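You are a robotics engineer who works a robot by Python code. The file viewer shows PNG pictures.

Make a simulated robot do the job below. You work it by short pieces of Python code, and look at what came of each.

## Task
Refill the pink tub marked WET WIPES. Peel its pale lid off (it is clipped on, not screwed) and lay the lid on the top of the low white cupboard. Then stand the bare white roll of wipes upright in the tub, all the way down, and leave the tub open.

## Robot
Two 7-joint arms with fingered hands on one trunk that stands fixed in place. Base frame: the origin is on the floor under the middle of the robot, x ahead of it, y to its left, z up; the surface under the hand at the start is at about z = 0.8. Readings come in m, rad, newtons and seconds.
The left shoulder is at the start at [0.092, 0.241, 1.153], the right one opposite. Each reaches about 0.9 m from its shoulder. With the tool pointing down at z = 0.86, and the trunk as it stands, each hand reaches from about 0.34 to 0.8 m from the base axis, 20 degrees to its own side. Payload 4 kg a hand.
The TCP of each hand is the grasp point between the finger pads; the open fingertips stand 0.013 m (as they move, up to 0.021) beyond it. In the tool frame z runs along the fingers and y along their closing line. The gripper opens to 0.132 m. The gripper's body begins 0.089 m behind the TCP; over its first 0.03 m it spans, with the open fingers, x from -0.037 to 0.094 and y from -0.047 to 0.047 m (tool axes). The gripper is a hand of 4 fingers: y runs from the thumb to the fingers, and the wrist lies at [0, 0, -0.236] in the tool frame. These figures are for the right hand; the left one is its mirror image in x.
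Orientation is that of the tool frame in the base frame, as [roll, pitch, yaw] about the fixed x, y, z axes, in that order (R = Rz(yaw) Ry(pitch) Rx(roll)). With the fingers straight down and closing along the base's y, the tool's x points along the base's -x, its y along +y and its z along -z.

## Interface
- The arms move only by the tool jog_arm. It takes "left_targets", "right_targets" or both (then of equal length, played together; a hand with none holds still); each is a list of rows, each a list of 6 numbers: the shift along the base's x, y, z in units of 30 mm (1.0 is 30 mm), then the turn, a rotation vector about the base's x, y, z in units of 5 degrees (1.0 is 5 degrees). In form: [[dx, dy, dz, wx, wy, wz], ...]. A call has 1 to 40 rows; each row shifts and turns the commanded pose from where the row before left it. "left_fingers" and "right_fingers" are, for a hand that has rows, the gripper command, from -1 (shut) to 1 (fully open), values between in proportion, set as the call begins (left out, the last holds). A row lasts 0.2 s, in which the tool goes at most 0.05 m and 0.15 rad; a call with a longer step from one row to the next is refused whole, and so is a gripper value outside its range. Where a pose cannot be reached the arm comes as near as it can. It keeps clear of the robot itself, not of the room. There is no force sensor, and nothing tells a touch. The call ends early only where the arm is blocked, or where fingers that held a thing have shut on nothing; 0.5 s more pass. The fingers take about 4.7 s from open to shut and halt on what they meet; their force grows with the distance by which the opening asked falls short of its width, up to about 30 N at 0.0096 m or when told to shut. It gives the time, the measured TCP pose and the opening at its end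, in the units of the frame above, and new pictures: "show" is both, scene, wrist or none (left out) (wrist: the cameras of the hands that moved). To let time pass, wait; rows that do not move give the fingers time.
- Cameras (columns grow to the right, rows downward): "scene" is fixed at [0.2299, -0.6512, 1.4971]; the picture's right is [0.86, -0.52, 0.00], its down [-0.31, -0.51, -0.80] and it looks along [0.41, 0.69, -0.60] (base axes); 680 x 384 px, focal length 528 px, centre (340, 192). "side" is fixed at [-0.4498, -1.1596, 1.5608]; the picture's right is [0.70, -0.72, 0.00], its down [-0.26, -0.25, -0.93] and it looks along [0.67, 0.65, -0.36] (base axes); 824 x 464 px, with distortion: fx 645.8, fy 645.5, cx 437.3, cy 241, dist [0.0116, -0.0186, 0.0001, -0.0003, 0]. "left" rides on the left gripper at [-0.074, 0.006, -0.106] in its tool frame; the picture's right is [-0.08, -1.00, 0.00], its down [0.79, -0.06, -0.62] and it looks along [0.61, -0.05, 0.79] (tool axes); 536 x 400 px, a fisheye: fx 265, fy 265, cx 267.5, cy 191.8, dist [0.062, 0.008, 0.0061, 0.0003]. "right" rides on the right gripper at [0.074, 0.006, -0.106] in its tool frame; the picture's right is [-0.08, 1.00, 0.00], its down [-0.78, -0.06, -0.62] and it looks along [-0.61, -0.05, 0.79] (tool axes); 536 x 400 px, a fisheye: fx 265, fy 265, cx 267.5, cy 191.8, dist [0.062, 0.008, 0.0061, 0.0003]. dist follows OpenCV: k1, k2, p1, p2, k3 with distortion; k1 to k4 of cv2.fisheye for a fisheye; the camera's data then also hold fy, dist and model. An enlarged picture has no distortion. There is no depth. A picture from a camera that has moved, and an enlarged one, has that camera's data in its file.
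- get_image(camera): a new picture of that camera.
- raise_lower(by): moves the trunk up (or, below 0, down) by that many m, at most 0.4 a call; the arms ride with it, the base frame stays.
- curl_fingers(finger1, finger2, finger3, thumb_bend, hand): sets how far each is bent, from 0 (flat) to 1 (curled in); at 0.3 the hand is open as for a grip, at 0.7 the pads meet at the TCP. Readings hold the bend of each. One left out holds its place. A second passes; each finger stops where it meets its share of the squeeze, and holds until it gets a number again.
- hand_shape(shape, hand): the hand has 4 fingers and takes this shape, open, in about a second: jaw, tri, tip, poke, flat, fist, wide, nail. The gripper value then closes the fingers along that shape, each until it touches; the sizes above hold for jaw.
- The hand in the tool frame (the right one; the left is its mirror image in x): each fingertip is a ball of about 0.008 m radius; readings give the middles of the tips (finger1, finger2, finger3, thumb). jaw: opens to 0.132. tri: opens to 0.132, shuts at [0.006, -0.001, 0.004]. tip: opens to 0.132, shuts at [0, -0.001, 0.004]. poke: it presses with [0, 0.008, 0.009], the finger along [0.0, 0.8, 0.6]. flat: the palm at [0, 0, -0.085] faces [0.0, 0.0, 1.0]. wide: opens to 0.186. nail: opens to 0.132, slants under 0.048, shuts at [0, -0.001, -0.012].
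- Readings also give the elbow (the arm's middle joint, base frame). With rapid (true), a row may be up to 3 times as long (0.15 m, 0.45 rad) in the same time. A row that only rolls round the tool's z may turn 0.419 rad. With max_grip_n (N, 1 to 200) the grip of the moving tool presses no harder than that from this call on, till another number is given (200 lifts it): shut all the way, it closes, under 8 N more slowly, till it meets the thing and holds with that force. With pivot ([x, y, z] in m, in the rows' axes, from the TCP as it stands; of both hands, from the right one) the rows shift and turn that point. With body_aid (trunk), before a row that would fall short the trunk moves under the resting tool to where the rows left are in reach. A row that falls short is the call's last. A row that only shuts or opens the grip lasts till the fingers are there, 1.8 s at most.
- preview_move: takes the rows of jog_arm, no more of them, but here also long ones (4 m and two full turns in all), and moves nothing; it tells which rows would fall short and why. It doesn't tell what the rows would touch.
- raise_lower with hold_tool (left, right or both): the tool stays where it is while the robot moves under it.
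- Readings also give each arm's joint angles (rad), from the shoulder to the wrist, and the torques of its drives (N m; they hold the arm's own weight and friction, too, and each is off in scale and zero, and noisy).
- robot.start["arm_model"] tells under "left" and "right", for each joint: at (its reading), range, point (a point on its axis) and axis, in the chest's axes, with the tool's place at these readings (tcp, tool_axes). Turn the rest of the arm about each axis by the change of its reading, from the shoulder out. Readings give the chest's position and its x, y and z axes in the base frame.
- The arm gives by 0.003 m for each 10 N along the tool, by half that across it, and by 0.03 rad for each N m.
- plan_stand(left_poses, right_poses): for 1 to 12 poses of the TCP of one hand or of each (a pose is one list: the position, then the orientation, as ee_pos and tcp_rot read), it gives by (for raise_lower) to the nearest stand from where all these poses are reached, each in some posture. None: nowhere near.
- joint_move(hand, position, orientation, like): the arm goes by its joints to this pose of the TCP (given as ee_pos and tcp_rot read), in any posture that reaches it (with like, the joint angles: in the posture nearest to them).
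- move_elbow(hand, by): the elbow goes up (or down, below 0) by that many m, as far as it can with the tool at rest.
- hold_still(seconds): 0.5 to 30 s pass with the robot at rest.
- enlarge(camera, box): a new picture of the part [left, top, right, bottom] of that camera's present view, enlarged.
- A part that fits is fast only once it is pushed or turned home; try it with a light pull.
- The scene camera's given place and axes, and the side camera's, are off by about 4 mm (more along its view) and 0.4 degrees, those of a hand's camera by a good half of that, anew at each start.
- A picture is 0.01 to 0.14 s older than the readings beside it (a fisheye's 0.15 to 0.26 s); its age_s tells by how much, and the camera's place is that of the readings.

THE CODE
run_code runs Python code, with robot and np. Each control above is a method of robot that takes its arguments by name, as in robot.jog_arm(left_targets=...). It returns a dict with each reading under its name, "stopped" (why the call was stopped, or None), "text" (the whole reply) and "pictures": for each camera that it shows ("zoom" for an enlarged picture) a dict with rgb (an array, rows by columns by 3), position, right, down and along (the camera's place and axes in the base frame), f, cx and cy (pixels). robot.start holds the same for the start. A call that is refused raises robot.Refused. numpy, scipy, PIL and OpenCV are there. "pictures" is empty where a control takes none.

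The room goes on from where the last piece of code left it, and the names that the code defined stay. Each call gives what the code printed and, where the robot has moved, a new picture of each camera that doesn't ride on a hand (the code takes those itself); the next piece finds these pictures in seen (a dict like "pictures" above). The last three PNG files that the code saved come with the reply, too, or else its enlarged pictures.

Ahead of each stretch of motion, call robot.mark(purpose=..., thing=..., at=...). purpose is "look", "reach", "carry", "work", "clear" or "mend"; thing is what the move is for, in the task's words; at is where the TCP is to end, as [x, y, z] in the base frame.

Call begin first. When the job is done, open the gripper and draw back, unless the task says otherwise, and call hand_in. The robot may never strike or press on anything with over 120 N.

Request:
begin()

```text
The code runs in /workdir/runs/start0.
t: 0.0
left_ee_pos: [0.552, 0.1835, 1.15]
left_tcp_rot: [3.141, 0.001, -3.141]
left_width: 0.1318
left_shape: jaw
left_bend: [0.3, 0.3, 0.3, 0.3]
left_fingertips: [[-0.0234, 0.0745, 0.0048], [0.0001, 0.0736, 0.0046], [0.0234, 0.0737, 0.0046], [0.0001, -0.0761, 0.004]]
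left_joint angles: [2.944, -0.122, 0.035, 1.536, 0.108, -1.239, 1.613]
left_joint torques: [14.07, 2.44, -0.72, -6.6, -0.1, -0.12, 0.0]
left_elbow: [0.2413, 0.1971, 1.4582]
right_ee_pos: [0.523, -0.1851, 1.0522]
right_tcp_rot: [-3.141, 0.0, -3.141]
right_width: 0.1321
right_shape: jaw
right_bend: [0.3, 0.3, 0.3, 0.3]
right_fingertips: [[0.0234, 0.0743, 0.0057], [0.0, 0.0738, 0.005], [-0.0231, 0.0748, 0.0052], [-0.0001, -0.0753, 0.0038]]
right_joint angles: [2.738, 0.405, 0.574, 1.813, 2.449, 1.105, 2.276]
right_joint torques: [14.33, -3.05, 3.5, -4.32, -0.03, 0.01, 0.06]
right_elbow: [0.2872, -0.3588, 1.4081]
trunk travel left (down, up): [-0.167, 0.184]
chest position: [0.0709, -0.0005, 1.1566]
chest axes: [[0.9865, 0.0, -0.1641], [0.0, 1.0, 0.0], [0.1641, 0.0, 0.9865]]
at 0 s; pictures: scene, side
```

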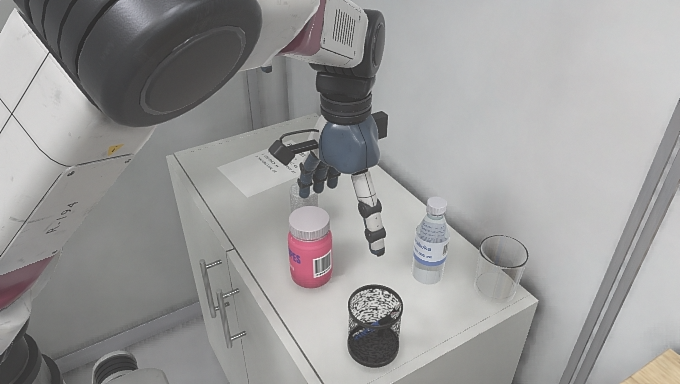

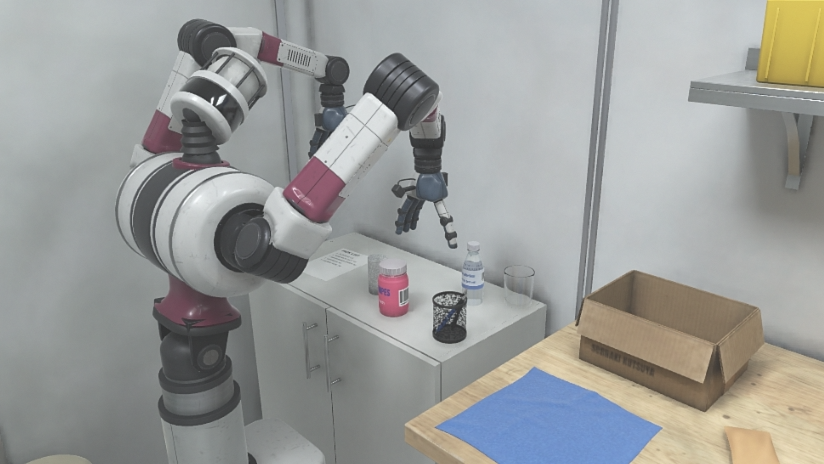

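```python
from PIL import Image
print(robot.start.keys())
print(robot.start['arm_model'])
def save(p,name):
    Image.fromarray(np.asarray(p['rgb']).astype(np.uint8)).save(name)
l=robot.get_image(camera='left'); r=robot.get_image(camera='right')
save(l['pictures']['left'],'l.png'); save(r['pictures']['right'],'r.png')
z=robot.enlarge(camera='side',box=[300,220,560,366]); save(z['pictures']['zoom'],'z.png')
print({k:v for k,v in z['pictures']['zoom'].items() if k!='rgb'})
print({k:v for k,v in r['pictures']['right'].items() if k!='rgb'})
```

```text
dict_keys(['stopped', 'text', 't', 'left_ee_pos', 'left_tcp_rot', 'left_width', 'left_shape', 'left_bend', 'left_fingertips', 'left_joint angles', 'left_joint torques', 'left_elbow', 'right_ee_pos', 'right_tcp_rot', 'right_width', 'right_shape', 'right_bend', 'right_fingertips', 'right_joint angles', 'right_joint torques', 'right_elbow', 'trunk travel left (down, up)', 'chest position', 'chest axes', 'pictures', 'arm_model'])
{'left': {'at': [2.9442, -0.12217, 0.03473, 1.53519, 0.10769, -1.23971, 1.61181], 'range': [[-1.15192, 2.96706], [-0.40143, 2.56563], [-2.56563, 2.56563], [0.03491, 2.51327], [-2.86234, 2.86234], [-2.00713, 2.00713], [-3.00197, 3.00197]], 'point': [[0.02, 0.1702, 0.0], [0.02, 0.2412, 0.0], [0.0401, 0.2286, 0.1002], [0.1166, 0.1983, 0.3279], [0.2214, 0.1907, 0.341], [0.4337, 0.1823, 0.3053], [0.4427, 0.1823, 0.2511]], 'axis': [[0.0, -1.0, 0.0], [-0.9806, 0.0, 0.1962], [-0.1947, 0.1219, -0.9732], [0.058, 0.9919, 0.1126], [-0.9855, 0.0388, 0.1655], [-0.0404, -0.9992, -0.0067], [-0.1643, 0.0001, 0.9864]], 'slides': [False, False, False, False, False, False, False], 'tcp': [0.4725, 0.1823, 0.0722], 'tool_axes': [[-0.9864, 0.0, -0.1643], [0.0, 1.0, -0.0001], [0.1643, -0.0001, -0.9864]]}, 'right': {'at': [2.73807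, 0.40404, 0.57369, 1.8127, 2.44852, 1.10427, 2.27591], 'range': [[-1.15192, 2.96706], [-0.40143, 2.56563], [-2.56563, 2.56563], [0.03491, 2.51327], [-2.86234, 2.86234], [-2.00713, 2.00713], [-3.00197, 3.00197]], 'point': [[0.02, -0.1702, 0.0], [0.02, -0.2412, 0.0], [0.0572, -0.2817, 0.0871], [0.1699, -0.3609, 0.2862], [0.2624, -0.3103, 0.2765], [0.4228, -0.1856, 0.2049], [0.4318, -0.1856, 0.1507]], 'axis': [[0.0, -1.0, 0.0], [0.9197, 0.0, -0.3926], [0.361, -0.3932, 0.8456], [-0.3695, 0.7723, 0.5168], [0.7448, 0.5787, -0.3322], [-0.6393, 0.7616, -0.1066], [0.1641, -0.0003, -0.9864]], 'slides': [False, False, False, False, False, False, False], 'tcp': [0.4616, -0.1856, -0.0282], 'tool_axes': [[-0.9864, 0.0, -0.1641], [0.0, 1.0, -0.0003], [0.1641, -0.0003, -0.9864]]}}
{'position': array([-0.4498, -1.1596,  1.5608]), 'right': array([ 0.6963, -0.7177,  0.    ]), 'down': array([-0.2552, -0.2476, -0.9346]), 'along': array([ 0.6708,  0.6508, -0.3556]), 'f': 2033.2, 'cx': 434.7, 'cy': 66.2, 'age_s': 0.052}
{'position': array([ 0.4477, -0.1797,  1.1586]), 'right': array([ 7.900e-02,  9.969e-01, -1.000e-04]), 'down': array([ 0.7846, -0.0622,  0.6168]), 'along': array([ 0.6149, -0.0487, -0.7871]), 'f': 265.0, 'cx': 267.5, 'cy': 191.8, 'fy': 265.0, 'dist': array([0.062 , 0.008 , 0.0061, 0.0003]), 'model': 'fisheye', 'age_s': 0.182}
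at 0 s; pictures: l.png, r.png, z.png
```

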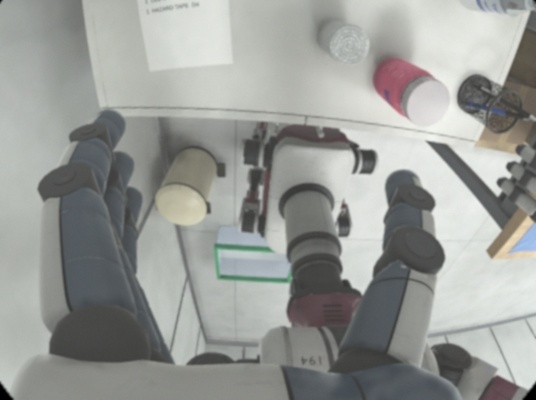

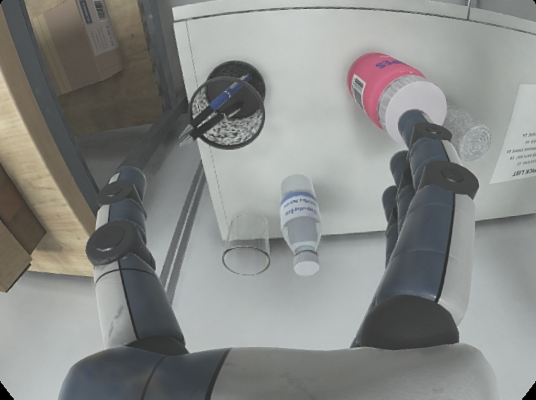

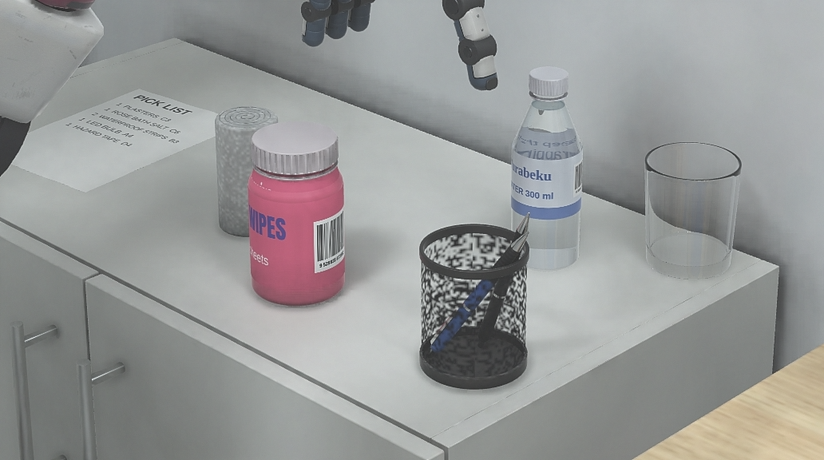

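```python
zs=robot.enlarge(camera='side',box=[320,245,462,325])['pictures']['zoom']; save(zs,'zs.png')
zc=robot.enlarge(camera='scene',box=[210,175,422,295])['pictures']['zoom']; save(zc,'zc.png')
zl=robot.enlarge(camera='left',box=[300,5,474,135])['pictures']['zoom']; save(zl,'zl.png')
for z in (zs,zc,zl): print({k:v for k,v in z.items() if k!='rgb'}, z['rgb'].shape)
```

```text
{'position': array([-0.4498, -1.1596,  1.5608]), 'right': array([ 0.6963, -0.7177,  0.    ]), 'down': array([-0.2552, -0.2476, -0.9346]), 'along': array([ 0.6708,  0.6508, -0.3556]), 'f': 3710.6, 'cx': 677.7, 'cy': -23.0, 'age_s': 0.052} (460, 824, 3)
{'position': array([ 0.2299, -0.6512,  1.4971]), 'right': array([ 0.8571, -0.5151,  0.    ]), 'down': array([-0.3068, -0.5105, -0.8033]), 'along': array([ 0.4138,  0.6885, -0.5956]), 'f': 1688.1, 'cx': 416.8, 'cy': 54.4, 'age_s': 0.091} (384, 680, 3)
{'position': array([0.625 , 0.1862, 1.2566]), 'right': array([ 0.0774, -0.997 ,  0.0019]), 'down': array([-0.7853, -0.0597,  0.6162]), 'along': array([-0.6142, -0.0491, -0.7876]), 'f': 546.9, 'cx': -68.4, 'cy': 600.7, 'age_s': 0.195} (536, 536, 3)
at 0 s; pictures: zs.png, zc.png, zl.png
```

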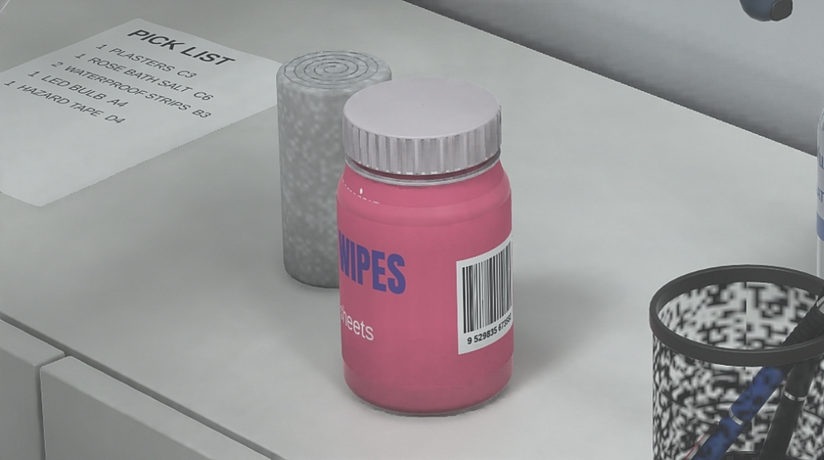

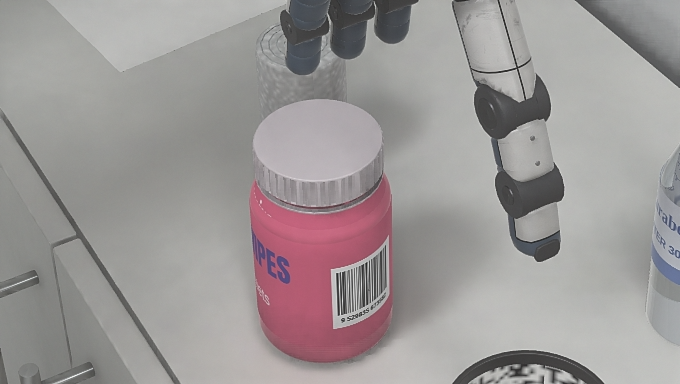

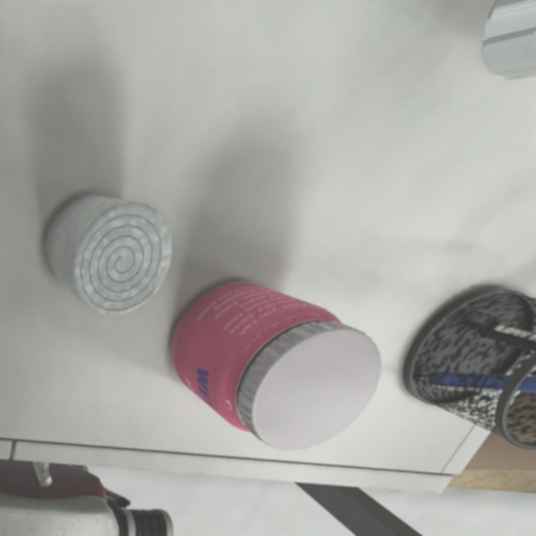

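```python
import cv2
from scipy.spatial.transform import Rotation as Rot
def ray(p,u,v):
    if p.get('model')=='fisheye':
        K=np.array([[p['f'],0,p['cx']],[0,p.get('fy',p['f']),p['cy']],[0,0,1]])
        x,y=cv2.fisheye.undistortPoints(np.array([[[u,v]]],float),K,np.array(p['dist'],float))[0,0]
    elif p.get('dist') is not None:
        K=np.array([[p['f'],0,p['cx']],[0,p.get('fy',p['f']),p['cy']],[0,0,1]])
        x,y=cv2.undistortPoints(np.array([[[u,v]]],float),K,np.array(p['dist'],float))[0,0]
    else:
        x=(u-p['cx'])/p['f']; y=(v-p['cy'])/p['f']
    d=np.array(p['right'])*x+np.array(p['down'])*y+np.array(p['along'])
    return np.array(p['position'],float), d/np.linalg.norm(d)
def proj(p,X):
    X=np.atleast_2d(X)-np.array(p['position'])
    c=np.stack([X@np.array(p['right']),X@np.array(p['down']),X@np.array(p['along'])],1)
    K=np.array([[p['f'],0,p['cx']],[0,p.get('fy',p['f']),p['cy']],[0,0,1]],float)
    if p.get('model')=='fisheye':
        return cv2.fisheye.projectPoints(c[None],np.zeros(3),np.zeros(3),K,np.array(p['dist'],float))[0][0]
    d=p.get('dist'); d=np.zeros(5) if d is None else np.array(d,float)
    return cv2.projectPoints(c,np.zeros(3),np.zeros(3),K,d)[0][:,0]
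def tri(*obs):
    A=np.zeros((3,3));b=np.zeros(3);rs=[]
    for p,u,v in obs:
        o,d=ray(p,u,v);M=np.eye(3)-np.outer(d,d);A+=M;b+=M@o;rs.append((o,M))
    X=np.linalg.solve(A,b)
    return X,[round(float(np.linalg.norm(M@(X-o))),4) for o,M in rs]
def onz(p,u,v,z):
    o,d=ray(p,u,v);return o+d*(z-o[2])/d[2]
print('lid top',tri((zs,422,107),(zc,318,139),(zl,316,388)))
print('roll top',tri((zs,333,68),(zl,123,258)))
zr=robot.enlarge(camera='right',box=[335,40,505,175])['pictures']['zoom']; save(zr,'zr.png')
print({k:v for k,v in zr.items() if k!='rgb'})
S=robot.start['pictures']['side'];C=robot.start['pictures']['scene']
L=l['pictures']['left'];R=r['pictures']['right']
print('corner',tri((S,547,305),(C,538,300),(R,221,240)))
print('corner',tri((S,441,363),(R,173,8)))
```

```text
lid top (array([ 0.54183342, -0.04066334,  0.93397671]), [0.0015, 0.0047, 0.0036])
roll top (array([0.59532861, 0.07798982, 0.90206178]), [0.0012, 0.0012])
{'position': array([ 0.4477, -0.1797,  1.1586]), 'right': array([ 7.900e-02,  9.969e-01, -1.000e-04]), 'down': array([ 0.7846, -0.0622,  0.6168]), 'along': array([ 0.6149, -0.0487, -0.7871]), 'f': 523.3, 'cx': -135.9, 'cy': 499.3, 'age_s': 0.182}
corner (array([ 0.84017538, -0.3029225 ,  0.80545946]), [0.0048, 0.0064, 0.002])
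corner (array([ 0.43477447, -0.30126069,  0.80274472]), [0.0084, 0.0084])
at 0 s; pictures: zr.png
```

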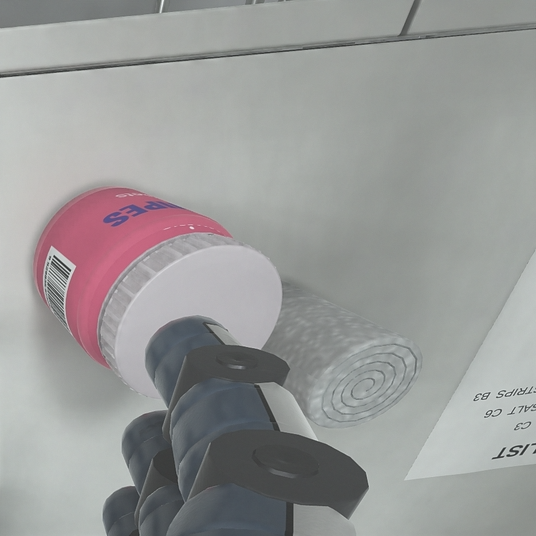

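```python
print('lid top',tri((zs,422,107),(zc,318,139),(zl,316,388),(zr,198,322)))
print('lid top hands',tri((zl,316,388),(zr,198,322)))
print('roll top',tri((zs,333,68),(zl,123,258),(zr,364,385)))
print('roll top hands',tri((zl,123,258),(zr,364,385)))
def depth(p,X): return (np.array(X)-p['position'])@p['along']
T=np.array([.541,-.041,.934])
print('lid d',(502-343)*depth(zs,T)/zs['f'],(384-253)*depth(zc,T)/zc['f'])
print('tub d',(513-337)*depth(zs,T-[0,0,.045])/zs['f'],(392-250)*depth(zc,T-[0,0,.045])/zc['f'])
print('roll d',(392-276)*depth(zs,[.595,.078,.9])/zs['f'])
# heights on front of tub in side view
def onvert(p,u,v,c,rad):
    o,d=ray(p,u,v); a=d[:2]@d[:2]; oc=o[:2]-np.array(c[:2]); b=2*oc@d[:2]; cc=oc@oc-rad**2
    t=(-b-np.sqrt(b*b-4*a*cc))/2/a; return o+t*d
Ts=onz(zs,422,107,.934);print(Ts)
for nm,v,rad in [('lid top front',138,.034),('lid bottom',174,.034),('neck',186,.034),('shoulder',220,.038),('bottom',416,.035)]:
    print(nm,onvert(zs,424,v,Ts,rad))
Rs=onz(zs,333,68,.902)
print(onvert(zs,330,288,Rs,.026))
```

```text
lid top (array([ 0.54072724, -0.04128419,  0.93362118]), [0.0016, 0.0043, 0.0044, 0.0026])
lid top hands (array([ 0.54165971, -0.04232558,  0.9316896 ]), [0.0032, 0.0032])
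roll top (array([0.59448255, 0.07756631, 0.9011824 ]), [0.0013, 0.0018, 0.0017])
roll top hands (array([0.59477284, 0.07720552, 0.89980769]), [0.0015, 0.0015])
lid d 0.06922467320648952 0.06861868931935312
tub d 0.07738505513933058 0.07663510104851609
roll d 0.05443498043443109
[ 0.54101836 -0.04336147  0.934     ]
lid top front [ 0.51882435 -0.06911852  0.93392598]
lid bottom [ 0.5185181  -0.06885143  0.91717696]
neck [ 0.51841623 -0.06876115  0.91156557]
shoulder [ 0.51547351 -0.07149437  0.89741324]
bottom [ 0.51582213 -0.06765446  0.8017003 ]
[0.57389737 0.062357   0.80037075]
at 0 s; pictures: none, as the robot has not moved
```

```python
print('pen holder top',tri((C,376,305),(S,450,300),(R,227,113)))
print('bottle top',tri((C,437,203),(S,473,244),(R,306,268)))
for uv in [(217,168),(247,197)]: print('paper',onz(C,*uv,.8))
for uv in [(149,70),(233,63)]: print('paper',onz(L,*uv,.8))
for uv in [(100,108),(300,115),(478,143)]: print('edge',onz(L,*uv,.8))
def Rm(e): return Rot.from_euler('xyz',e)
cmd={h:[np.array(robot.start[h+'_ee_pos'],float),Rm(robot.start[h+'_tcp_rot'])] for h in('left','right')}
DOWN=Rot.from_matrix(np.diag([-1.,1,-1]))
def Rz(a): return Rot.from_euler('z',a,degrees=True)
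def side(hand,a,t):
    a_,t_=np.radians([a,t]); z=np.array([np.cos(a_)*np.cos(t_),np.sin(a_)*np.cos(t_),-np.sin(t_)])
    y=np.array([-np.sin(a_),np.cos(a_),0])*(1 if hand=='left' else -1)
    return Rot.from_matrix(np.stack([np.cross(y,z),y,z],1))
def rows_from(poses,p0,R0):
    out=[]
    for p,Rr in poses:
        out.append([float(x) for x in list((p-p0)/.03)+list(np.degrees((Rr*R0.inv()).as_rotvec())/5)]); p0,R0=p,Rr
    return out
def line(p0,R0,p1,R1,n):
    rv=(R1*R0.inv()).as_rotvec()
    return [(p0+(np.array(p1)-p0)*s,Rot.from_rotvec(rv*s)*R0) for s in np.arange(1,n+1)/n]
TUB=np.array([.541,-.041,.855])
for hand,a,t in [('left',-30,10),('left',-20,10),('left',-40,10),('right',30,10)]:
    Rg=side(hand,a,t); zt=Rg.as_matrix()[:,2]
    pre=TUB-zt*.09
    ps=line(*cmd[hand],pre,Rg,24)+line(pre,Rg,TUB,Rg,4)
    pv=robot.preview_move(**{hand+'_targets':rows_from(ps,*cmd[hand])})
    print(hand,a,t,pv['text'])
print(pv.keys())
```

```text
pen holder top (array([ 0.54677174, -0.22986885,  0.89647916]), [0.0035, 0.0035, 0.0018])
bottle top (array([ 0.71550118, -0.15339719,  0.96992236]), [0.0032, 0.0026, 0.0008])
paper [0.51408108 0.3860426  0.8       ]
paper [0.53011555 0.24381621 0.8       ]
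paper [0.52316719 0.38557936 0.8       ]
paper [0.53644017 0.23617419 0.8       ]
edge [0.45231151 0.50195167 0.8       ]
edge [0.45072154 0.11237685 0.8       ]
edge [ 0.44561649 -0.30835459  0.8       ]
left -30 10 left hand would fall short: row 15, 16, 17, 18, 19, 20, 21, 22, 24 (row 15: joint 4, 7 at its end (1 is at the shoulder); short by 0.01 m and 0.052 rad; another posture of the arm reaches the last pose; with body_aid the robot looks for a place from which the rows are in reach)
left fingertips at the last pose, as now bent (base frame): [[0.583, 0.018, 0.878], [0.58, 0.02, 0.855], [0.576, 0.022, 0.833], [0.504, -0.11, 0.855]]
left -20 10 left hand would fall short: row 16, 17, 18, 19, 20, 21, 22, 23, 24 (row 16: joint 4, 7 at its end (1 is at the shoulder); short by 0.014 m and 0.07 rad; another posture of the arm reaches the last pose; with body_aid the robot looks for a place from which the rows are in reach)
left fingertips at the last pose, as now bent (base frame): [[0.574, 0.024, 0.878], [0.57, 0.025, 0.855], [0.566, 0.027, 0.833], [0.518, -0.115, 0.855]]
left -40 10 left hand would fall short: row 16, 17, 18, 21, 22, 23, 24, 26, 27, 28 (row 16: joint 4, 7 at its end (1 is at the shoulder); short by 0.012 m and 0.052 rad; another posture of the arm reaches the last pose; with body_aid the robot looks for a place from which the rows are in reach)
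left fingertips at the last pose, as now bent (base frame): [[0.594, 0.008, 0.878], [0.591, 0.011, 0.855], [0.588, 0.014, 0.833], [0.493, -0.103, 0.855]]
right 30 10 every row is in reach
right fingertips at the last pose, as now bent (base frame): [[0.587, -0.1, 0.877], [0.584, -0.102, 0.854], [0.58, -0.104, 0.831], [0.508, 0.026, 0.854]]
dict_keys(['stopped', 'text', 'every row is in reach', 'right fingertips at the last pose, as now bent (base frame)', 'pictures'])
at 0 s; pictures: scene, side
```

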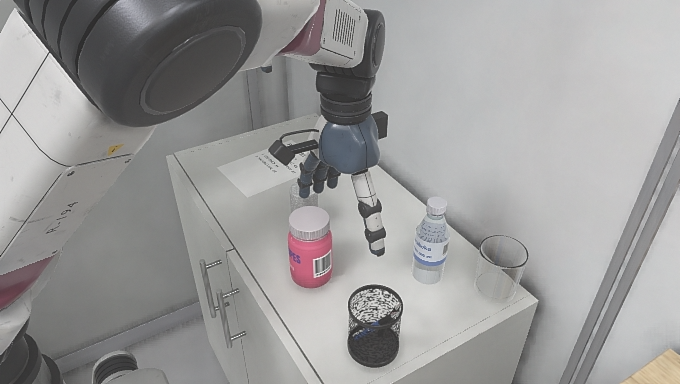

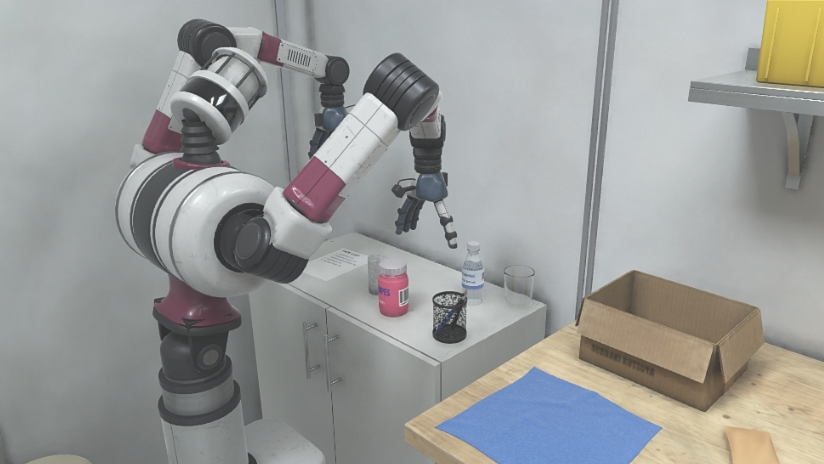

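```python
AM=robot.start['arm_model']; CP=np.array(robot.start['chest position']); CA=np.array(robot.start['chest axes']).T
def fk(hand,q):
    m=AM[hand]; Rr=np.eye(3); t=np.zeros(3); pts=[];ax=[]
    for i in range(7):
        p=Rr@np.array(m['point'][i])+t; a=Rr@np.array(m['axis'][i]); a/=np.linalg.norm(a)
        pts.append(CA@p+CP); ax.append(CA@a)
        Q=Rot.from_rotvec(a*(q[i]-m['at'][i])).as_matrix(); Rr=Q@Rr; t=Q@(t-p)+p
    return CA@(Rr@np.array(m['tcp'])+t)+CP, CA@Rr@np.array(m['tool_axes']).T, np.array(pts),np.array(ax)
def ik(hand,q,p,Rg):
    q=np.array(q,float); rg=np.array(AM[hand]['range'])
    for _ in range(60):
        P,Rr,pts,ax=fk(hand,q); e=np.r_[p-P,.3*(Rg*Rot.from_matrix(Rr).inv()).as_rotvec()]
        J=np.r_[np.cross(ax,P-pts).T,.3*ax.T]
        q=np.clip(q+J.T@np.linalg.solve(J@J.T+1e-4*np.eye(6),e),rg[:,0]+.02,rg[:,1]-.02)
    return q,np.linalg.norm(e)
def bez(P,n,ease=True):
    P=[np.array(p,float) for p in P]; out=[]
    for s in np.arange(1,n+1)/n:
        if ease: s=0.5*s+0.5*s*s*(3-2*s)
        Q=P
        while len(Q)>1: Q=[a*(1-s)+b*s for a,b in zip(Q[:-1],Q[1:])]
        out.append((Q[0],s))
    return out
def curve(P,R0,R1,n,s0=0,s1=1):
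    rv=(R1*R0.inv()).as_rotvec()
    return [(p,Rot.from_rotvec(rv*np.clip((s-s0)/(s1-s0),0,1))*R0) for p,s in bez(P,n)]
def handpts(hand):
    g=lambda x,y,z:np.array(np.meshgrid(np.linspace(*x,5),np.linspace(*y,5),np.linspace(*z,6))).reshape(3,-1).T
    P=np.r_[g((-.036,.036),(.064,.085),(-.08,.013)),g((-.013,.013),(-.087,-.066),(-.08,.013)),g((-.04,.094),(-.047,.047),(-.13,-.087)),g((-.045,.045),(-.047,.047),(-.28,-.13))]
    if hand=='left': P[:,0]*=-1
    return P
OB={'tub':(.541,-.041,.039,.934),'roll':(.5945,.0775,.028,.902),'pens':(.547,-.232,.055,.94),'bottle':(.7155,-.153,.032,.972)}
def clear(hand,p,Rr):
    P=Rr.apply(handpts(hand))+p; o={}
    for k,(x,y,rad,h) in OB.items():
        o[k]=round(float(np.min(np.hypot(np.maximum(np.hypot(P[:,0]-x,P[:,1]-y)-rad,0),np.maximum(P[:,2]-h,0)))),3)
    o['z']=round(P[:,2].min(),3); return o
np.set_printoptions(precision=3,suppress=True,linewidth=160)
RG=side('right',30,8); zt=RG.as_matrix()[:,2]
print(np.degrees((RG*cmd['right'][1].inv()).as_rotvec()))
pre=TUB-zt*.065
ps=curve([cmd['right'][0],[.48,-.17,1.04],pre-zt*.05+[0,0,.04],pre],cmd['right'][1],RG,30,0,.92)
q=robot.start['right_joint angles']
for i,(p,Rr) in enumerate(ps+line(pre,RG,TUB+zt*.005,RG,3)):
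    q,e=ik('right',q,p,Rr)
    if i%2==0: print(i,p,q,round(e,3),fk('right',q)[2][3],clear('right',p,Rr))
rw=rows_from(ps,*cmd['right']); print(np.linalg.norm(np.array(rw)[:,3:],axis=1).max()*5)
print(robot.preview_move(right_targets=rw)['text'])
for yaw in (30,0,-30):
    RL=Rz(yaw)*DOWN
    W=[np.array(x) for x in ([.541,-.041,1.0],[.541,-.041,.93],[.541,-.041,1.0],[.51,.16,.98],[.51,.16,.815],[.51,.16,.96],[.595,.078,.96],[.595,.078,.895],[.595,.078,1.05],[.541,-.041,1.05],[.541,-.041,.95])]
    print(yaw,robot.preview_move(left_targets=rows_from([(w,RL) for w in W],*cmd['left']))['text'])
```

```text
[ 101.774   27.265 -117.093]
0 [ 0.521 -0.184  1.051] [2.734 0.421 0.572 1.814 2.469 1.093 2.296] 0.0 [ 0.285 -0.367  1.408] {'tub': 0.109, 'roll': 0.207, 'pens': 0.095, 'bottle': 0.145, 'z': np.float64(1.035)}
2 [ 0.515 -0.182  1.048] [2.735 0.474 0.561 1.835 2.518 1.057 2.35 ] 0.0 [ 0.281 -0.384  1.402] {'tub': 0.113, 'roll': 0.209, 'pens': 0.085, 'bottle': 0.145, 'z': np.float64(1.025)}
4 [ 0.508 -0.177  1.043] [2.736 0.54  0.544 1.872 2.572 0.996 2.417] 0.0 [ 0.276 -0.405  1.394] {'tub': 0.115, 'roll': 0.212, 'pens': 0.07, 'bottle': 0.145, 'z': np.float64(1.01)}
6 [ 0.5   -0.171  1.035] [2.736 0.618 0.517 1.929 2.626 0.903 2.495] 0.0 [ 0.269 -0.428  1.382] {'tub': 0.113, 'roll': 0.213, 'pens': 0.055, 'bottle': 0.142, 'z': np.float64(0.992)}
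8 [ 0.492 -0.164  1.023] [2.732 0.705 0.482 2.006 2.675 0.774 2.575] 0.0 [ 0.26  -0.453  1.366] {'tub': 0.107, 'roll': 0.211, 'pens': 0.048, 'bottle': 0.136, 'z': np.float64(0.972)}
10 [ 0.484 -0.155  1.008] [2.717 0.799 0.44  2.099 2.719 0.608 2.647] 0.0 [ 0.252 -0.479  1.345] {'tub': 0.097, 'roll': 0.208, 'pens': 0.055, 'bottle': 0.129, 'z': np.float64(0.951)}
12 [ 0.477 -0.144  0.99 ] [2.674 0.899 0.404 2.198 2.761 0.408 2.7  ] 0.0 [ 0.245 -0.503  1.317] {'tub': 0.085, 'roll': 0.204, 'pens': 0.071, 'bottle': 0.123, 'z': np.float64(0.929)}
14 [ 0.472 -0.133  0.971] [2.57  1.009 0.411 2.293 2.803 0.187 2.719] 0.0 [ 0.241 -0.526  1.278] {'tub': 0.071, 'roll': 0.199, 'pens': 0.052, 'bottle': 0.121, 'z': np.float64(0.91)}
16 [ 0.468 -0.121  0.951] [ 2.333  1.136  0.54   2.369  2.828 -0.038  2.712] 0.0 [ 0.236 -0.546  1.221] {'tub': 0.058, 'roll': 0.192, 'pens': 0.029, 'bottle': 0.126, 'z': np.float64(0.893)}
18 [ 0.466 -0.11   0.932] [ 1.874  1.23   0.881  2.418  2.729 -0.252  2.789] 0.0 [ 0.229 -0.557  1.153] {'tub': 0.048, 'roll': 0.187, 'pens': 0.005, 'bottle': 0.133, 'z': np.float64(0.88)}
20 [ 0.467 -0.1    0.913] [ 1.449  1.205  1.168  2.434  2.525 -0.479  2.982] 0.0 [ 0.23  -0.552  1.1  ] {'tub': 0.042, 'roll': 0.184, 'pens': 0.0, 'bottle': 0.14, 'z': np.float64(0.871)}
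22 [ 0.469 -0.091  0.897] [ 0.943  1.133  1.579  2.421  2.471 -0.628  2.982] 0.0 [ 0.212 -0.54   1.03 ] {'tub': 0.04, 'roll': 0.166, 'pens': 0.012, 'bottle': 0.147, 'z': np.float64(0.865)}
24 [ 0.473 -0.084  0.884] [ 0.599  1.007  1.855  2.389  2.41  -0.724  2.982] 0.0 [ 0.186 -0.516  0.968] {'tub': 0.045, 'roll': 0.149, 'pens': 0.021, 'bottle': 0.148, 'z': np.float64(0.852)}
26 [ 0.478 -0.078  0.874] [ 0.436  0.9    1.987  2.351  2.365 -0.758  2.982] 0.0 [ 0.165 -0.493  0.93 ] {'tub': 0.046, 'roll': 0.136, 'pens': 0.027, 'bottle': 0.148, 'z': np.float64(0.837)}
28 [ 0.483 -0.075  0.867] [ 0.43   0.876  1.995  2.318  2.357 -0.742  2.982] 0.0 [ 0.166 -0.488  0.924] {'tub': 0.042, 'roll': 0.13, 'pens': 0.028, 'bottle': 0.143, 'z': np.float64(0.829)}
30 [ 0.505 -0.062  0.861] [ 0.478  0.814  1.993  2.247  2.401 -0.725  2.958] 0.0 [ 0.181 -0.472  0.914] {'tub': 0.029, 'roll': 0.104, 'pens': 0.028, 'bottle': 0.123, 'z': np.float64(0.823)}
32 [ 0.545 -0.039  0.854] [ 0.568  0.712  1.984  2.12   2.47  -0.697  2.927] 0.0 [ 0.211 -0.445  0.903] {'tub': 0.025, 'roll': 0.058, 'pens': 0.029, 'bottle': 0.091, 'z': np.float64(0.817)}
7.1276624656617145
every row is in reach
right fingertips at the last pose, as now bent (base frame): [[0.53, -0.134, 0.887], [0.527, -0.135, 0.864], [0.524, -0.137, 0.841], [0.452, -0.007, 0.864]]
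30 every row is in reach
left fingertips at the last pose, as now bent (base frame): [[0.523, 0.033, 0.945], [0.503, 0.022, 0.945], [0.483, 0.01, 0.945], [0.578, -0.108, 0.946]]
0 every row is in reach
left fingertips at the last pose, as now bent (base frame): [[0.563, 0.032, 0.945], [0.54, 0.032, 0.945], [0.517, 0.032, 0.945], [0.54, -0.118, 0.946]]
-30 every row is in reach
left fingertips at the last pose, as now bent (base frame): [[0.597, 0.01, 0.945], [0.577, 0.022, 0.945], [0.557, 0.033, 0.945], [0.502, -0.108, 0.946]]
at 0 s; pictures: scene, side
```

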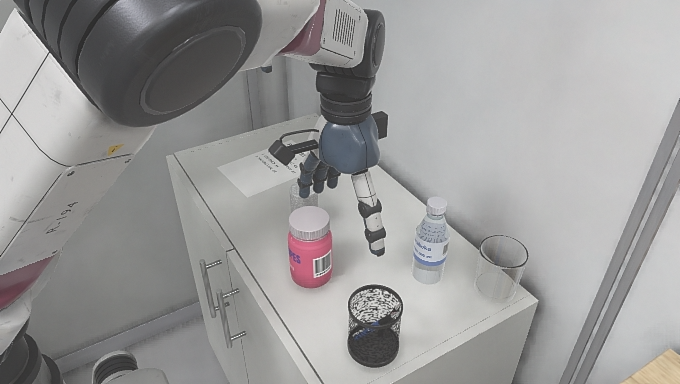

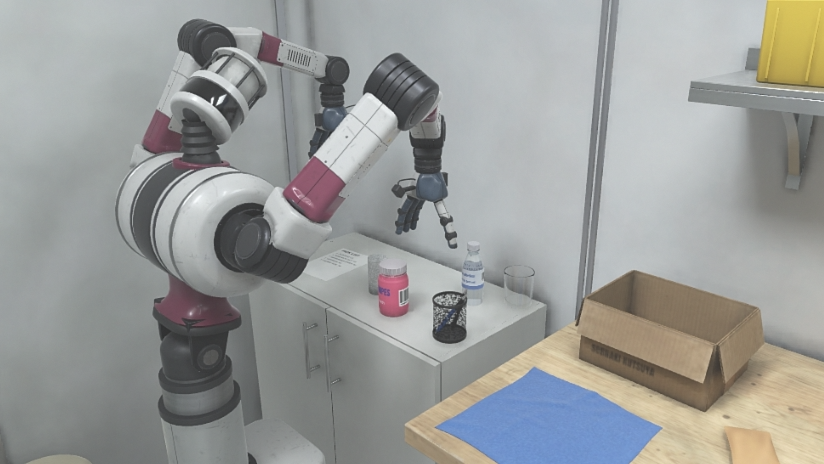

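```python
print('bench corner',tri((S,405,424),(L,487,250)))
for z in (.75,.8,.85,.9): print(z,onz(S,405,424,z),onz(S,575,323,z))
RG=side('right',25,8); zt=RG.as_matrix()[:,2]
pre=TUB-zt*.06
ps=curve([cmd['right'][0],[.48,-.13,1.06],[.455,-.075,.97],pre-zt*.04+[0,0,.02],pre],cmd['right'][1],RG,32,0,.85)
q=robot.start['right_joint angles']
for i,(p,Rr) in enumerate(ps+line(pre,RG,TUB+zt*.005,RG,3)):
    q,e=ik('right',q,p,Rr)
    if i%2==0: print(i,p,q,round(e,3),fk('right',q)[2][3],clear('right',p,Rr))
rw=rows_from(ps,*cmd['right']); print(np.linalg.norm(np.array(rw)[:,3:],axis=1).max()*5)
print(robot.preview_move(right_targets=rw)['text'])
```

```text
bench corner (array([ 0.168, -0.483,  0.88 ]), [0.0007, 0.0007])
0.75 [ 0.287 -0.354  0.75 ] [ 0.895 -0.362  0.75 ]
0.8 [ 0.242 -0.403  0.8  ] [ 0.812 -0.411  0.8  ]
0.85 [ 0.196 -0.453  0.85 ] [ 0.729 -0.461  0.85 ]
0.9 [ 0.151 -0.503  0.9  ] [ 0.646 -0.51   0.9  ]
0 [ 0.52  -0.181  1.053] [2.735 0.417 0.576 1.815 2.473 1.091 2.302] 0.0 [ 0.285 -0.366  1.409] {'tub': 0.11, 'roll': 0.206, 'pens': 0.096, 'bottle': 0.146, 'z': np.float64(1.036)}
2 [ 0.513 -0.172  1.052] [2.74  0.459 0.573 1.839 2.529 1.05  2.369] 0.0 [ 0.281 -0.379  1.405] {'tub': 0.115, 'roll': 0.206, 'pens': 0.088, 'bottle': 0.15, 'z': np.float64(1.028)}
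4 [ 0.505 -0.161  1.049] [2.745 0.513 0.564 1.883 2.587 0.977 2.452] 0.0 [ 0.276 -0.396  1.4  ] {'tub': 0.118, 'roll': 0.206, 'pens': 0.076, 'bottle': 0.153, 'z': np.float64(1.016)}
6 [ 0.497 -0.149  1.043] [2.749 0.578 0.545 1.951 2.644 0.866 2.545] 0.0 [ 0.269 -0.416  1.391] {'tub': 0.115, 'roll': 0.204, 'pens': 0.063, 'bottle': 0.154, 'z': np.float64(1.0)}
8 [ 0.489 -0.136  1.032] [2.748 0.651 0.513 2.041 2.693 0.711 2.64 ] 0.0 [ 0.263 -0.438  1.379] {'tub': 0.108, 'roll': 0.201, 'pens': 0.061, 'bottle': 0.152, 'z': np.float64(0.98)}
10 [ 0.481 -0.123  1.018] [2.732 0.729 0.473 2.148 2.736 0.512 2.724] 0.0 [ 0.257 -0.46   1.361] {'tub': 0.096, 'roll': 0.196, 'pens': 0.076, 'bottle': 0.145, 'z': np.float64(0.959)}
12 [ 0.474 -0.112  1.001] [2.684 0.813 0.437 2.261 2.776 0.275 2.783] 0.0 [ 0.256 -0.482  1.337] {'tub': 0.08, 'roll': 0.191, 'pens': 0.091, 'bottle': 0.137, 'z': np.float64(0.938)}
14 [ 0.469 -0.101  0.981] [2.565 0.912 0.445 2.366 2.807 0.014 2.808] 0.0 [ 0.26  -0.505  1.297] {'tub': 0.061, 'roll': 0.184, 'pens': 0.078, 'bottle': 0.132, 'z': np.float64(0.918)}
16 [ 0.465 -0.093  0.96 ] [ 2.321  1.027  0.556  2.446  2.792 -0.25   2.826] 0.0 [ 0.264 -0.527  1.238] {'tub': 0.046, 'roll': 0.179, 'pens': 0.052, 'bottle': 0.133, 'z': np.float64(0.901)}
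18 [ 0.463 -0.087  0.94 ] [ 1.965  1.088  0.757  2.49   2.66  -0.513  2.931] 0.0 [ 0.269 -0.536  1.172] {'tub': 0.038, 'roll': 0.177, 'pens': 0.025, 'bottle': 0.14, 'z': np.float64(0.888)}
20 [ 0.463 -0.082  0.921] [ 1.509  1.093  1.067  2.493  2.554 -0.737  2.982] 0.001 [ 0.264 -0.534  1.098] {'tub': 0.035, 'roll': 0.171, 'pens': 0.019, 'bottle': 0.149, 'z': np.float64(0.878)}
22 [ 0.466 -0.078  0.904] [ 1.014  1.035  1.455  2.466  2.466 -0.883  2.982] 0.0 [ 0.239 -0.521  1.018] {'tub': 0.038, 'roll': 0.155, 'pens': 0.028, 'bottle': 0.156, 'z': np.float64(0.873)}
24 [ 0.469 -0.075  0.89 ] [ 0.635  0.911  1.759  2.418  2.375 -0.963  2.982] 0.0 [ 0.202 -0.495  0.947] {'tub': 0.046, 'roll': 0.139, 'pens': 0.034, 'bottle': 0.159, 'z': np.float64(0.855)}
26 [ 0.474 -0.072  0.879] [ 0.513  0.846  1.863  2.373  2.336 -0.954  2.982] 0.0 [ 0.184 -0.479  0.922] {'tub': 0.046, 'roll': 0.13, 'pens': 0.036, 'bottle': 0.158, 'z': np.float64(0.841)}
28 [ 0.479 -0.07   0.871] [ 0.492  0.826  1.888  2.339  2.329 -0.925  2.982] 0.0 [ 0.181 -0.475  0.916] {'tub': 0.042, 'roll': 0.124, 'pens': 0.036, 'bottle': 0.152, 'z': np.float64(0.833)}
30 [ 0.485 -0.067  0.865] [ 0.484  0.81   1.903  2.312  2.327 -0.906  2.982] 0.0 [ 0.181 -0.47   0.912] {'tub': 0.039, 'roll': 0.118, 'pens': 0.036, 'bottle': 0.147, 'z': np.float64(0.828)}
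32 [ 0.507 -0.057  0.86 ] [ 0.523  0.761  1.914  2.246  2.366 -0.883  2.972] 0.0 [ 0.194 -0.458  0.906] {'tub': 0.028, 'roll': 0.094, 'pens': 0.036, 'bottle': 0.127, 'z': np.float64(0.823)}
34 [ 0.545 -0.039  0.854] [ 0.597  0.678  1.923  2.126  2.427 -0.843  2.96 ] 0.0 [ 0.22  -0.435  0.899] {'tub': 0.025, 'roll': 0.051, 'pens': 0.036, 'bottle': 0.094, 'z': np.float64(0.817)}
7.40435447563808
every row is in reach
right fingertips at the last pose, as now bent (base frame): [[0.526, -0.13, 0.886], [0.523, -0.131, 0.863], [0.521, -0.133, 0.841], [0.46, 0.003, 0.864]]
at 0 s; pictures: scene, side
```

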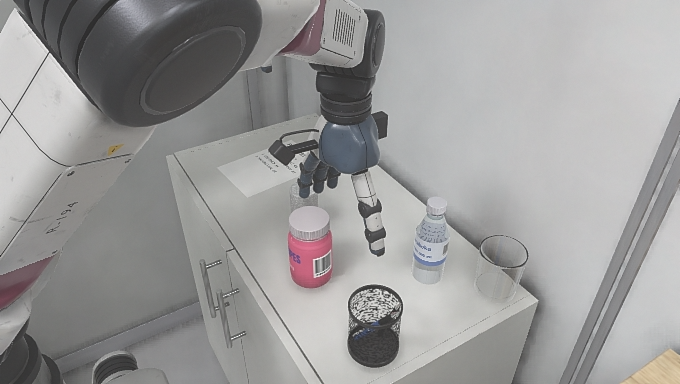

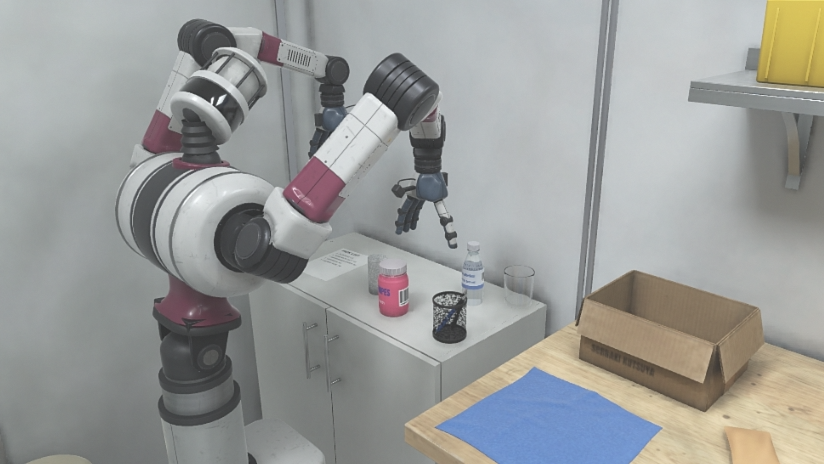

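```python
for uv in [(178,232),(204,338),(161,125)]: print('wall foot',onz(L,*uv,0))
for a,t in [(-30,10),(-30,20),(-30,30),(-20,20),(-20,30),(-35,25),(-40,25)]:
    RG=side('left',a,t); zt=RG.as_matrix()[:,2]
    pre=TUB-zt*.05
    ps=curve([cmd['left'][0],[.52,.08,1.12],pre-zt*.02+[0,0,.07],pre],cmd['left'][1],RG,22,0,.9)+line(pre,RG,TUB+zt*.005,RG,3)
    q=robot.start['left_joint angles']
    print('---',a,t)
    for i,(p,Rr) in enumerate(ps):
        q,e=ik('left',q,p,Rr)
        if i%3==0 and i>5: print(i,p,q,round(e,3),fk('left',q)[2][3],clear('left',p,Rr))
    print(robot.preview_move(left_targets=rows_from(ps,*cmd['left']))['text'].split('\n')[0])
```

```text
13 m and 0.052 rad; another posture of the arm reaches the last pose; with body_aid the robot looks for a place from which the rows are in reach)
--- -30 30
6 [0.526 0.101 1.099] [ 2.947  0.249  0.573  1.966 -0.649 -0.746  2.279] 0.001 [0.233 0.309 1.459] {'tub': 0.157, 'roll': 0.195, 'pens': 0.246, 'bottle': 0.25, 'z': np.float64(1.07)}
9 [0.514 0.059 1.052] [ 2.947  0.138  0.567  2.187 -1.095 -0.364  2.735] 0.003 [0.235 0.272 1.465] {'tub': 0.107, 'roll': 0.137, 'pens': 0.189, 'bottle': 0.224, 'z': np.float64(1.017)}
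12 [0.504 0.024 0.997] [ 2.947 -0.3    0.428  2.347 -0.163  0.331  1.958] 0.029 [0.231 0.127 1.447] {'tub': 0.053, 'roll': 0.079, 'pens': 0.136, 'bottle': 0.212, 'z': np.float64(0.958)}
15 [ 0.5   -0.001  0.945] [ 2.746 -0.381  0.451  2.399  0.062  0.819  1.674] 0.0 [0.281 0.101 1.404] {'tub': 0.026, 'roll': 0.035, 'pens': 0.105, 'bottle': 0.211, 'z': np.float64(0.905)}
18 [ 0.5   -0.015  0.904] [ 2.457 -0.381  0.41   2.363  0.062  1.18   1.496] 0.0 [0.345 0.102 1.34 ] {'tub': 0.03, 'roll': 0.02, 'pens': 0.097, 'bottle': 0.207, 'z': np.float64(0.867)}
21 [ 0.504 -0.019  0.88 ] [ 2.359 -0.381  0.392  2.31   0.064  1.214  1.457] 0.0 [0.362 0.102 1.314] {'tub': 0.027, 'roll': 0.017, 'pens': 0.092, 'bottle': 0.201, 'z': np.float64(0.842)}
24 [ 0.545 -0.043  0.853] [ 2.259 -0.381  0.365  2.114  0.058  1.106  1.418] 0.0 [0.377 0.103 1.286] {'tub': 0.015, 'roll': 0.017, 'pens': 0.054, 'bottle': 0.157, 'z': np.float64(0.815)}
left hand would fall short: row 18, 19, 21 (row 18: joint 5, 7 at its end (1 is at the shoulder); short by 0.009 m and 0.035 rad; another posture of the arm reaches the last pose; with body_aid the robot looks for a place from which the rows are in reach)
--- -20 20
6 [0.525 0.1   1.097] [ 2.947  0.267  0.615  2.019 -0.808 -0.726  2.487] 0.0 [0.232 0.314 1.459] {'tub': 0.152, 'roll': 0.193, 'pens': 0.241, 'bottle': 0.246, 'z': np.float64(1.068)}
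9 [0.51  0.056 1.047] [ 2.947 -0.134  0.462  2.272 -1.128 -0.111  2.982] 0.087 [0.235 0.181 1.46 ] {'tub': 0.1, 'roll': 0.135, 'pens': 0.181, 'bottle': 0.218, 'z': np.float64(1.012)}
12 [0.499 0.019 0.99 ] [ 2.933 -0.289  0.562  2.404  0.433  0.573  1.52 ] 0.0 [0.233 0.127 1.446] {'tub': 0.045, 'roll': 0.082, 'pens': 0.127, 'bottle': 0.204, 'z': np.float64(0.951)}
15 [ 0.493 -0.007  0.936] [ 2.577 -0.381  0.585  2.408  0.413  1.16   1.486] 0.0 [0.318 0.097 1.369] {'tub': 0.024, 'roll': 0.046, 'pens': 0.095, 'bottle': 0.206, 'z': np.float64(0.897)}
18 [ 0.493 -0.021  0.896] [ 2.227 -0.381  0.514  2.316  0.298  1.556  1.365] 0.0 [0.379 0.099 1.278] {'tub': 0.033, 'roll': 0.033, 'pens': 0.086, 'bottle': 0.206, 'z': np.float64(0.858)}
21 [ 0.497 -0.025  0.872] [ 2.136 -0.381  0.484  2.254  0.27   1.575  1.34 ] 0.0 [0.39  0.1   1.251] {'tub': 0.029, 'roll': 0.027, 'pens': 0.081, 'bottle': 0.202, 'z': np.float64(0.834)}
24 [ 0.545 -0.043  0.853] [ 2.099 -0.376  0.438  2.072  0.237  1.423  1.316] 0.0 [0.394 0.103 1.239] {'tub': 0.018, 'roll': 0.017, 'pens': 0.048, 'bottle': 0.15, 'z': np.float64(0.815)}
left hand would fall short: row 15, 16, 17, 18, 19, 21 (row 15: joint 5, 7 at its end (1 is at the shoulder); short by 0.003 m and 0.017 rad; another posture of the arm reaches the last pose; with body_aid the robot looks for a place from which the rows are in reach)
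--- -20 30
6 [0.526 0.1   1.099] [ 2.947  0.228  0.588  1.964 -0.681 -0.765  2.37 ] 0.001 [0.233 0.302 1.461] {'tub': 0.154, 'roll': 0.195, 'pens': 0.242, 'bottle': 0.246, 'z': np.float64(1.072)}
9 [0.512 0.056 1.052] [ 2.947  0.107  0.611  2.178 -1.161 -0.436  2.908] 0.001 [0.235 0.26  1.466] {'tub': 0.104, 'roll': 0.141, 'pens': 0.183, 'bottle': 0.217, 'z': np.float64(1.019)}
12 [0.502 0.018 0.997] [ 2.947 -0.336  0.514  2.33   0.31   0.292  1.658] 0.044 [0.228 0.113 1.443] {'tub': 0.05, 'roll': 0.088, 'pens': 0.127, 'bottle': 0.202, 'z': np.float64(0.96)}
15 [ 0.497 -0.009  0.945] [ 2.742 -0.381  0.585  2.371  0.424  0.819  1.507] 0.0 [0.279 0.097 1.403] {'tub': 0.024, 'roll': 0.048, 'pens': 0.093, 'bottle': 0.202, 'z': np.float64(0.906)}
18 [ 0.497 -0.022  0.904] [ 2.432 -0.381  0.56   2.333  0.375  1.217  1.394] 0.0 [0.347 0.098 1.334] {'tub': 0.03, 'roll': 0.03, 'pens': 0.082, 'bottle': 0.201, 'z': np.float64(0.867)}
21 [ 0.5   -0.026  0.88 ] [ 2.33  -0.381  0.534  2.28   0.357  1.259  1.363] 0.0 [0.364 0.099 1.307] {'tub': 0.027, 'roll': 0.023, 'pens': 0.077, 'bottle': 0.197, 'z': np.float64(0.842)}
24 [ 0.545 -0.042  0.853] [ 2.235 -0.381  0.469  2.092  0.319  1.154  1.324] 0.0 [0.379 0.1   1.279] {'tub': 0.015, 'roll': 0.017, 'pens': 0.048, 'bottle': 0.149, 'z': np.float64(0.815)}
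left hand would fall short: row 17, 18, 19, 21 (row 17: joint 5, 7 at its end (1 is at the shoulder); short by 0.004 m and 0.017 rad; another posture of the arm reaches the last pose; with body_aid the robot looks for a place from which the rows are in reach)
--- -35 25
6 [0.526 0.103 1.098] [ 2.947  0.281  0.576  1.993 -0.688 -0.713  2.283] 0.001 [0.232 0.32  1.457] {'tub': 0.157, 'roll': 0.192, 'pens': 0.247, 'bottle': 0.253, 'z': np.float64(1.067)}
9 [0.514 0.062 1.05 ] [ 2.947  0.159  0.541  2.228 -1.257 -0.293  2.841] 0.005 [0.235 0.28  1.464] {'tub': 0.107, 'roll': 0.132, 'pens': 0.192, 'bottle': 0.228, 'z': np.float64(1.012)}
12 [0.505 0.027 0.993] [ 2.947 -0.286  0.383  2.39  -0.25   0.475  1.961] 0.008 [0.232 0.133 1.449] {'tub': 0.053, 'roll': 0.071, 'pens': 0.141, 'bottle': 0.217, 'z': np.float64(0.952)}
15 [0.5   0.003 0.941] [ 2.67  -0.381  0.369  2.425 -0.08   0.992  1.699] 0.0 [0.3   0.103 1.389] {'tub': 0.027, 'roll': 0.026, 'pens': 0.114, 'bottle': 0.218, 'z': np.float64(0.9)}
18 [ 0.501 -0.01   0.9  ] [ 2.368 -0.381  0.303  2.362 -0.107  1.339  1.513] 0.0 [0.362 0.105 1.316] {'tub': 0.031, 'roll': 0.015, 'pens': 0.108, 'bottle': 0.206, 'z': np.float64(0.862)}
21 [ 0.504 -0.015  0.876] [ 2.277 -0.381  0.288  2.304 -0.104  1.359  1.479] 0.0 [0.376 0.105 1.291] {'tub': 0.028, 'roll': 0.015, 'pens': 0.102, 'bottle': 0.2, 'z': np.float64(0.838)}
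24 [ 0.545 -0.044  0.853] [ 2.204 -0.381  0.29   2.109 -0.096  1.226  1.456] 0.0 [0.385 0.105 1.27 ] {'tub': 0.014, 'roll': 0.015, 'pens': 0.059, 'bottle': 0.152, 'z': np.float64(0.815)}
left hand would fall short: row 17, 18, 19, 21 (row 17: joint 5, 7 at its end (1 is at the shoulder); short by 0.01 m and 0.052 rad; another posture of the arm reaches the last pose; with body_aid the robot looks for a place from which the rows are in reach)
--- -40 25
6 [0.527 0.103 1.098] [ 2.947  0.289  0.566  1.991 -0.661 -0.704  2.228] 0.001 [0.232 0.323 1.457] {'tub': 0.159, 'roll': 0.191, 'pens': 0.249, 'bottle': 0.255, 'z': np.float64(1.066)}
9 [0.515 0.064 1.05 ] [ 2.947  0.159  0.505  2.224 -1.139 -0.238  2.675] 0.009 [0.236 0.28  1.463] {'tub': 0.108, 'roll': 0.13, 'pens': 0.194, 'bottle': 0.232, 'z': np.float64(1.011)}
12 [0.507 0.03  0.993] [ 2.947 -0.296  0.322  2.384 -0.462  0.514  2.098] 0.003 [0.232 0.131 1.448] {'tub': 0.054, 'roll': 0.066, 'pens': 0.146, 'bottle': 0.221, 'z': np.float64(0.952)}
15 [0.503 0.006 0.941] [ 2.661 -0.381  0.293  2.417 -0.245  1.006  1.758] 0.0 [0.304 0.105 1.388] {'tub': 0.028, 'roll': 0.02, 'pens': 0.121, 'bottle': 0.214, 'z': np.float64(0.899)}
18 [ 0.503 -0.007  0.9  ] [ 2.37  -0.381  0.222  2.348 -0.26   1.332  1.556] 0.0 [0.363 0.107 1.317] {'tub': 0.031, 'roll': 0.01, 'pens': 0.116, 'bottle': 0.201, 'z': np.float64(0.862)}
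21 [ 0.506 -0.012  0.876] [ 2.281 -0.381  0.212  2.291 -0.249  1.347  1.521] 0.0 [0.376 0.107 1.292] {'tub': 0.028, 'roll': 0.012, 'pens': 0.11, 'bottle': 0.195, 'z': np.float64(0.838)}
24 [ 0.544 -0.044  0.853] [ 2.208 -0.381  0.235  2.1   -0.226  1.214  1.502] 0.0 [0.385 0.106 1.271] {'tub': 0.014, 'roll': 0.012, 'pens': 0.064, 'bottle': 0.146, 'z': np.float64(0.815)}
left hand would fall short: row 17, 18, 19, 20, 21, 24 (row 17: joint 5 at its end (1 is at the shoulder); short by 0.005 m and 0.017 rad; another posture of the arm reaches the last pose; with body_aid the robot looks for a place from which the rows are in reach)
at 0 s; pictures: scene, side
```

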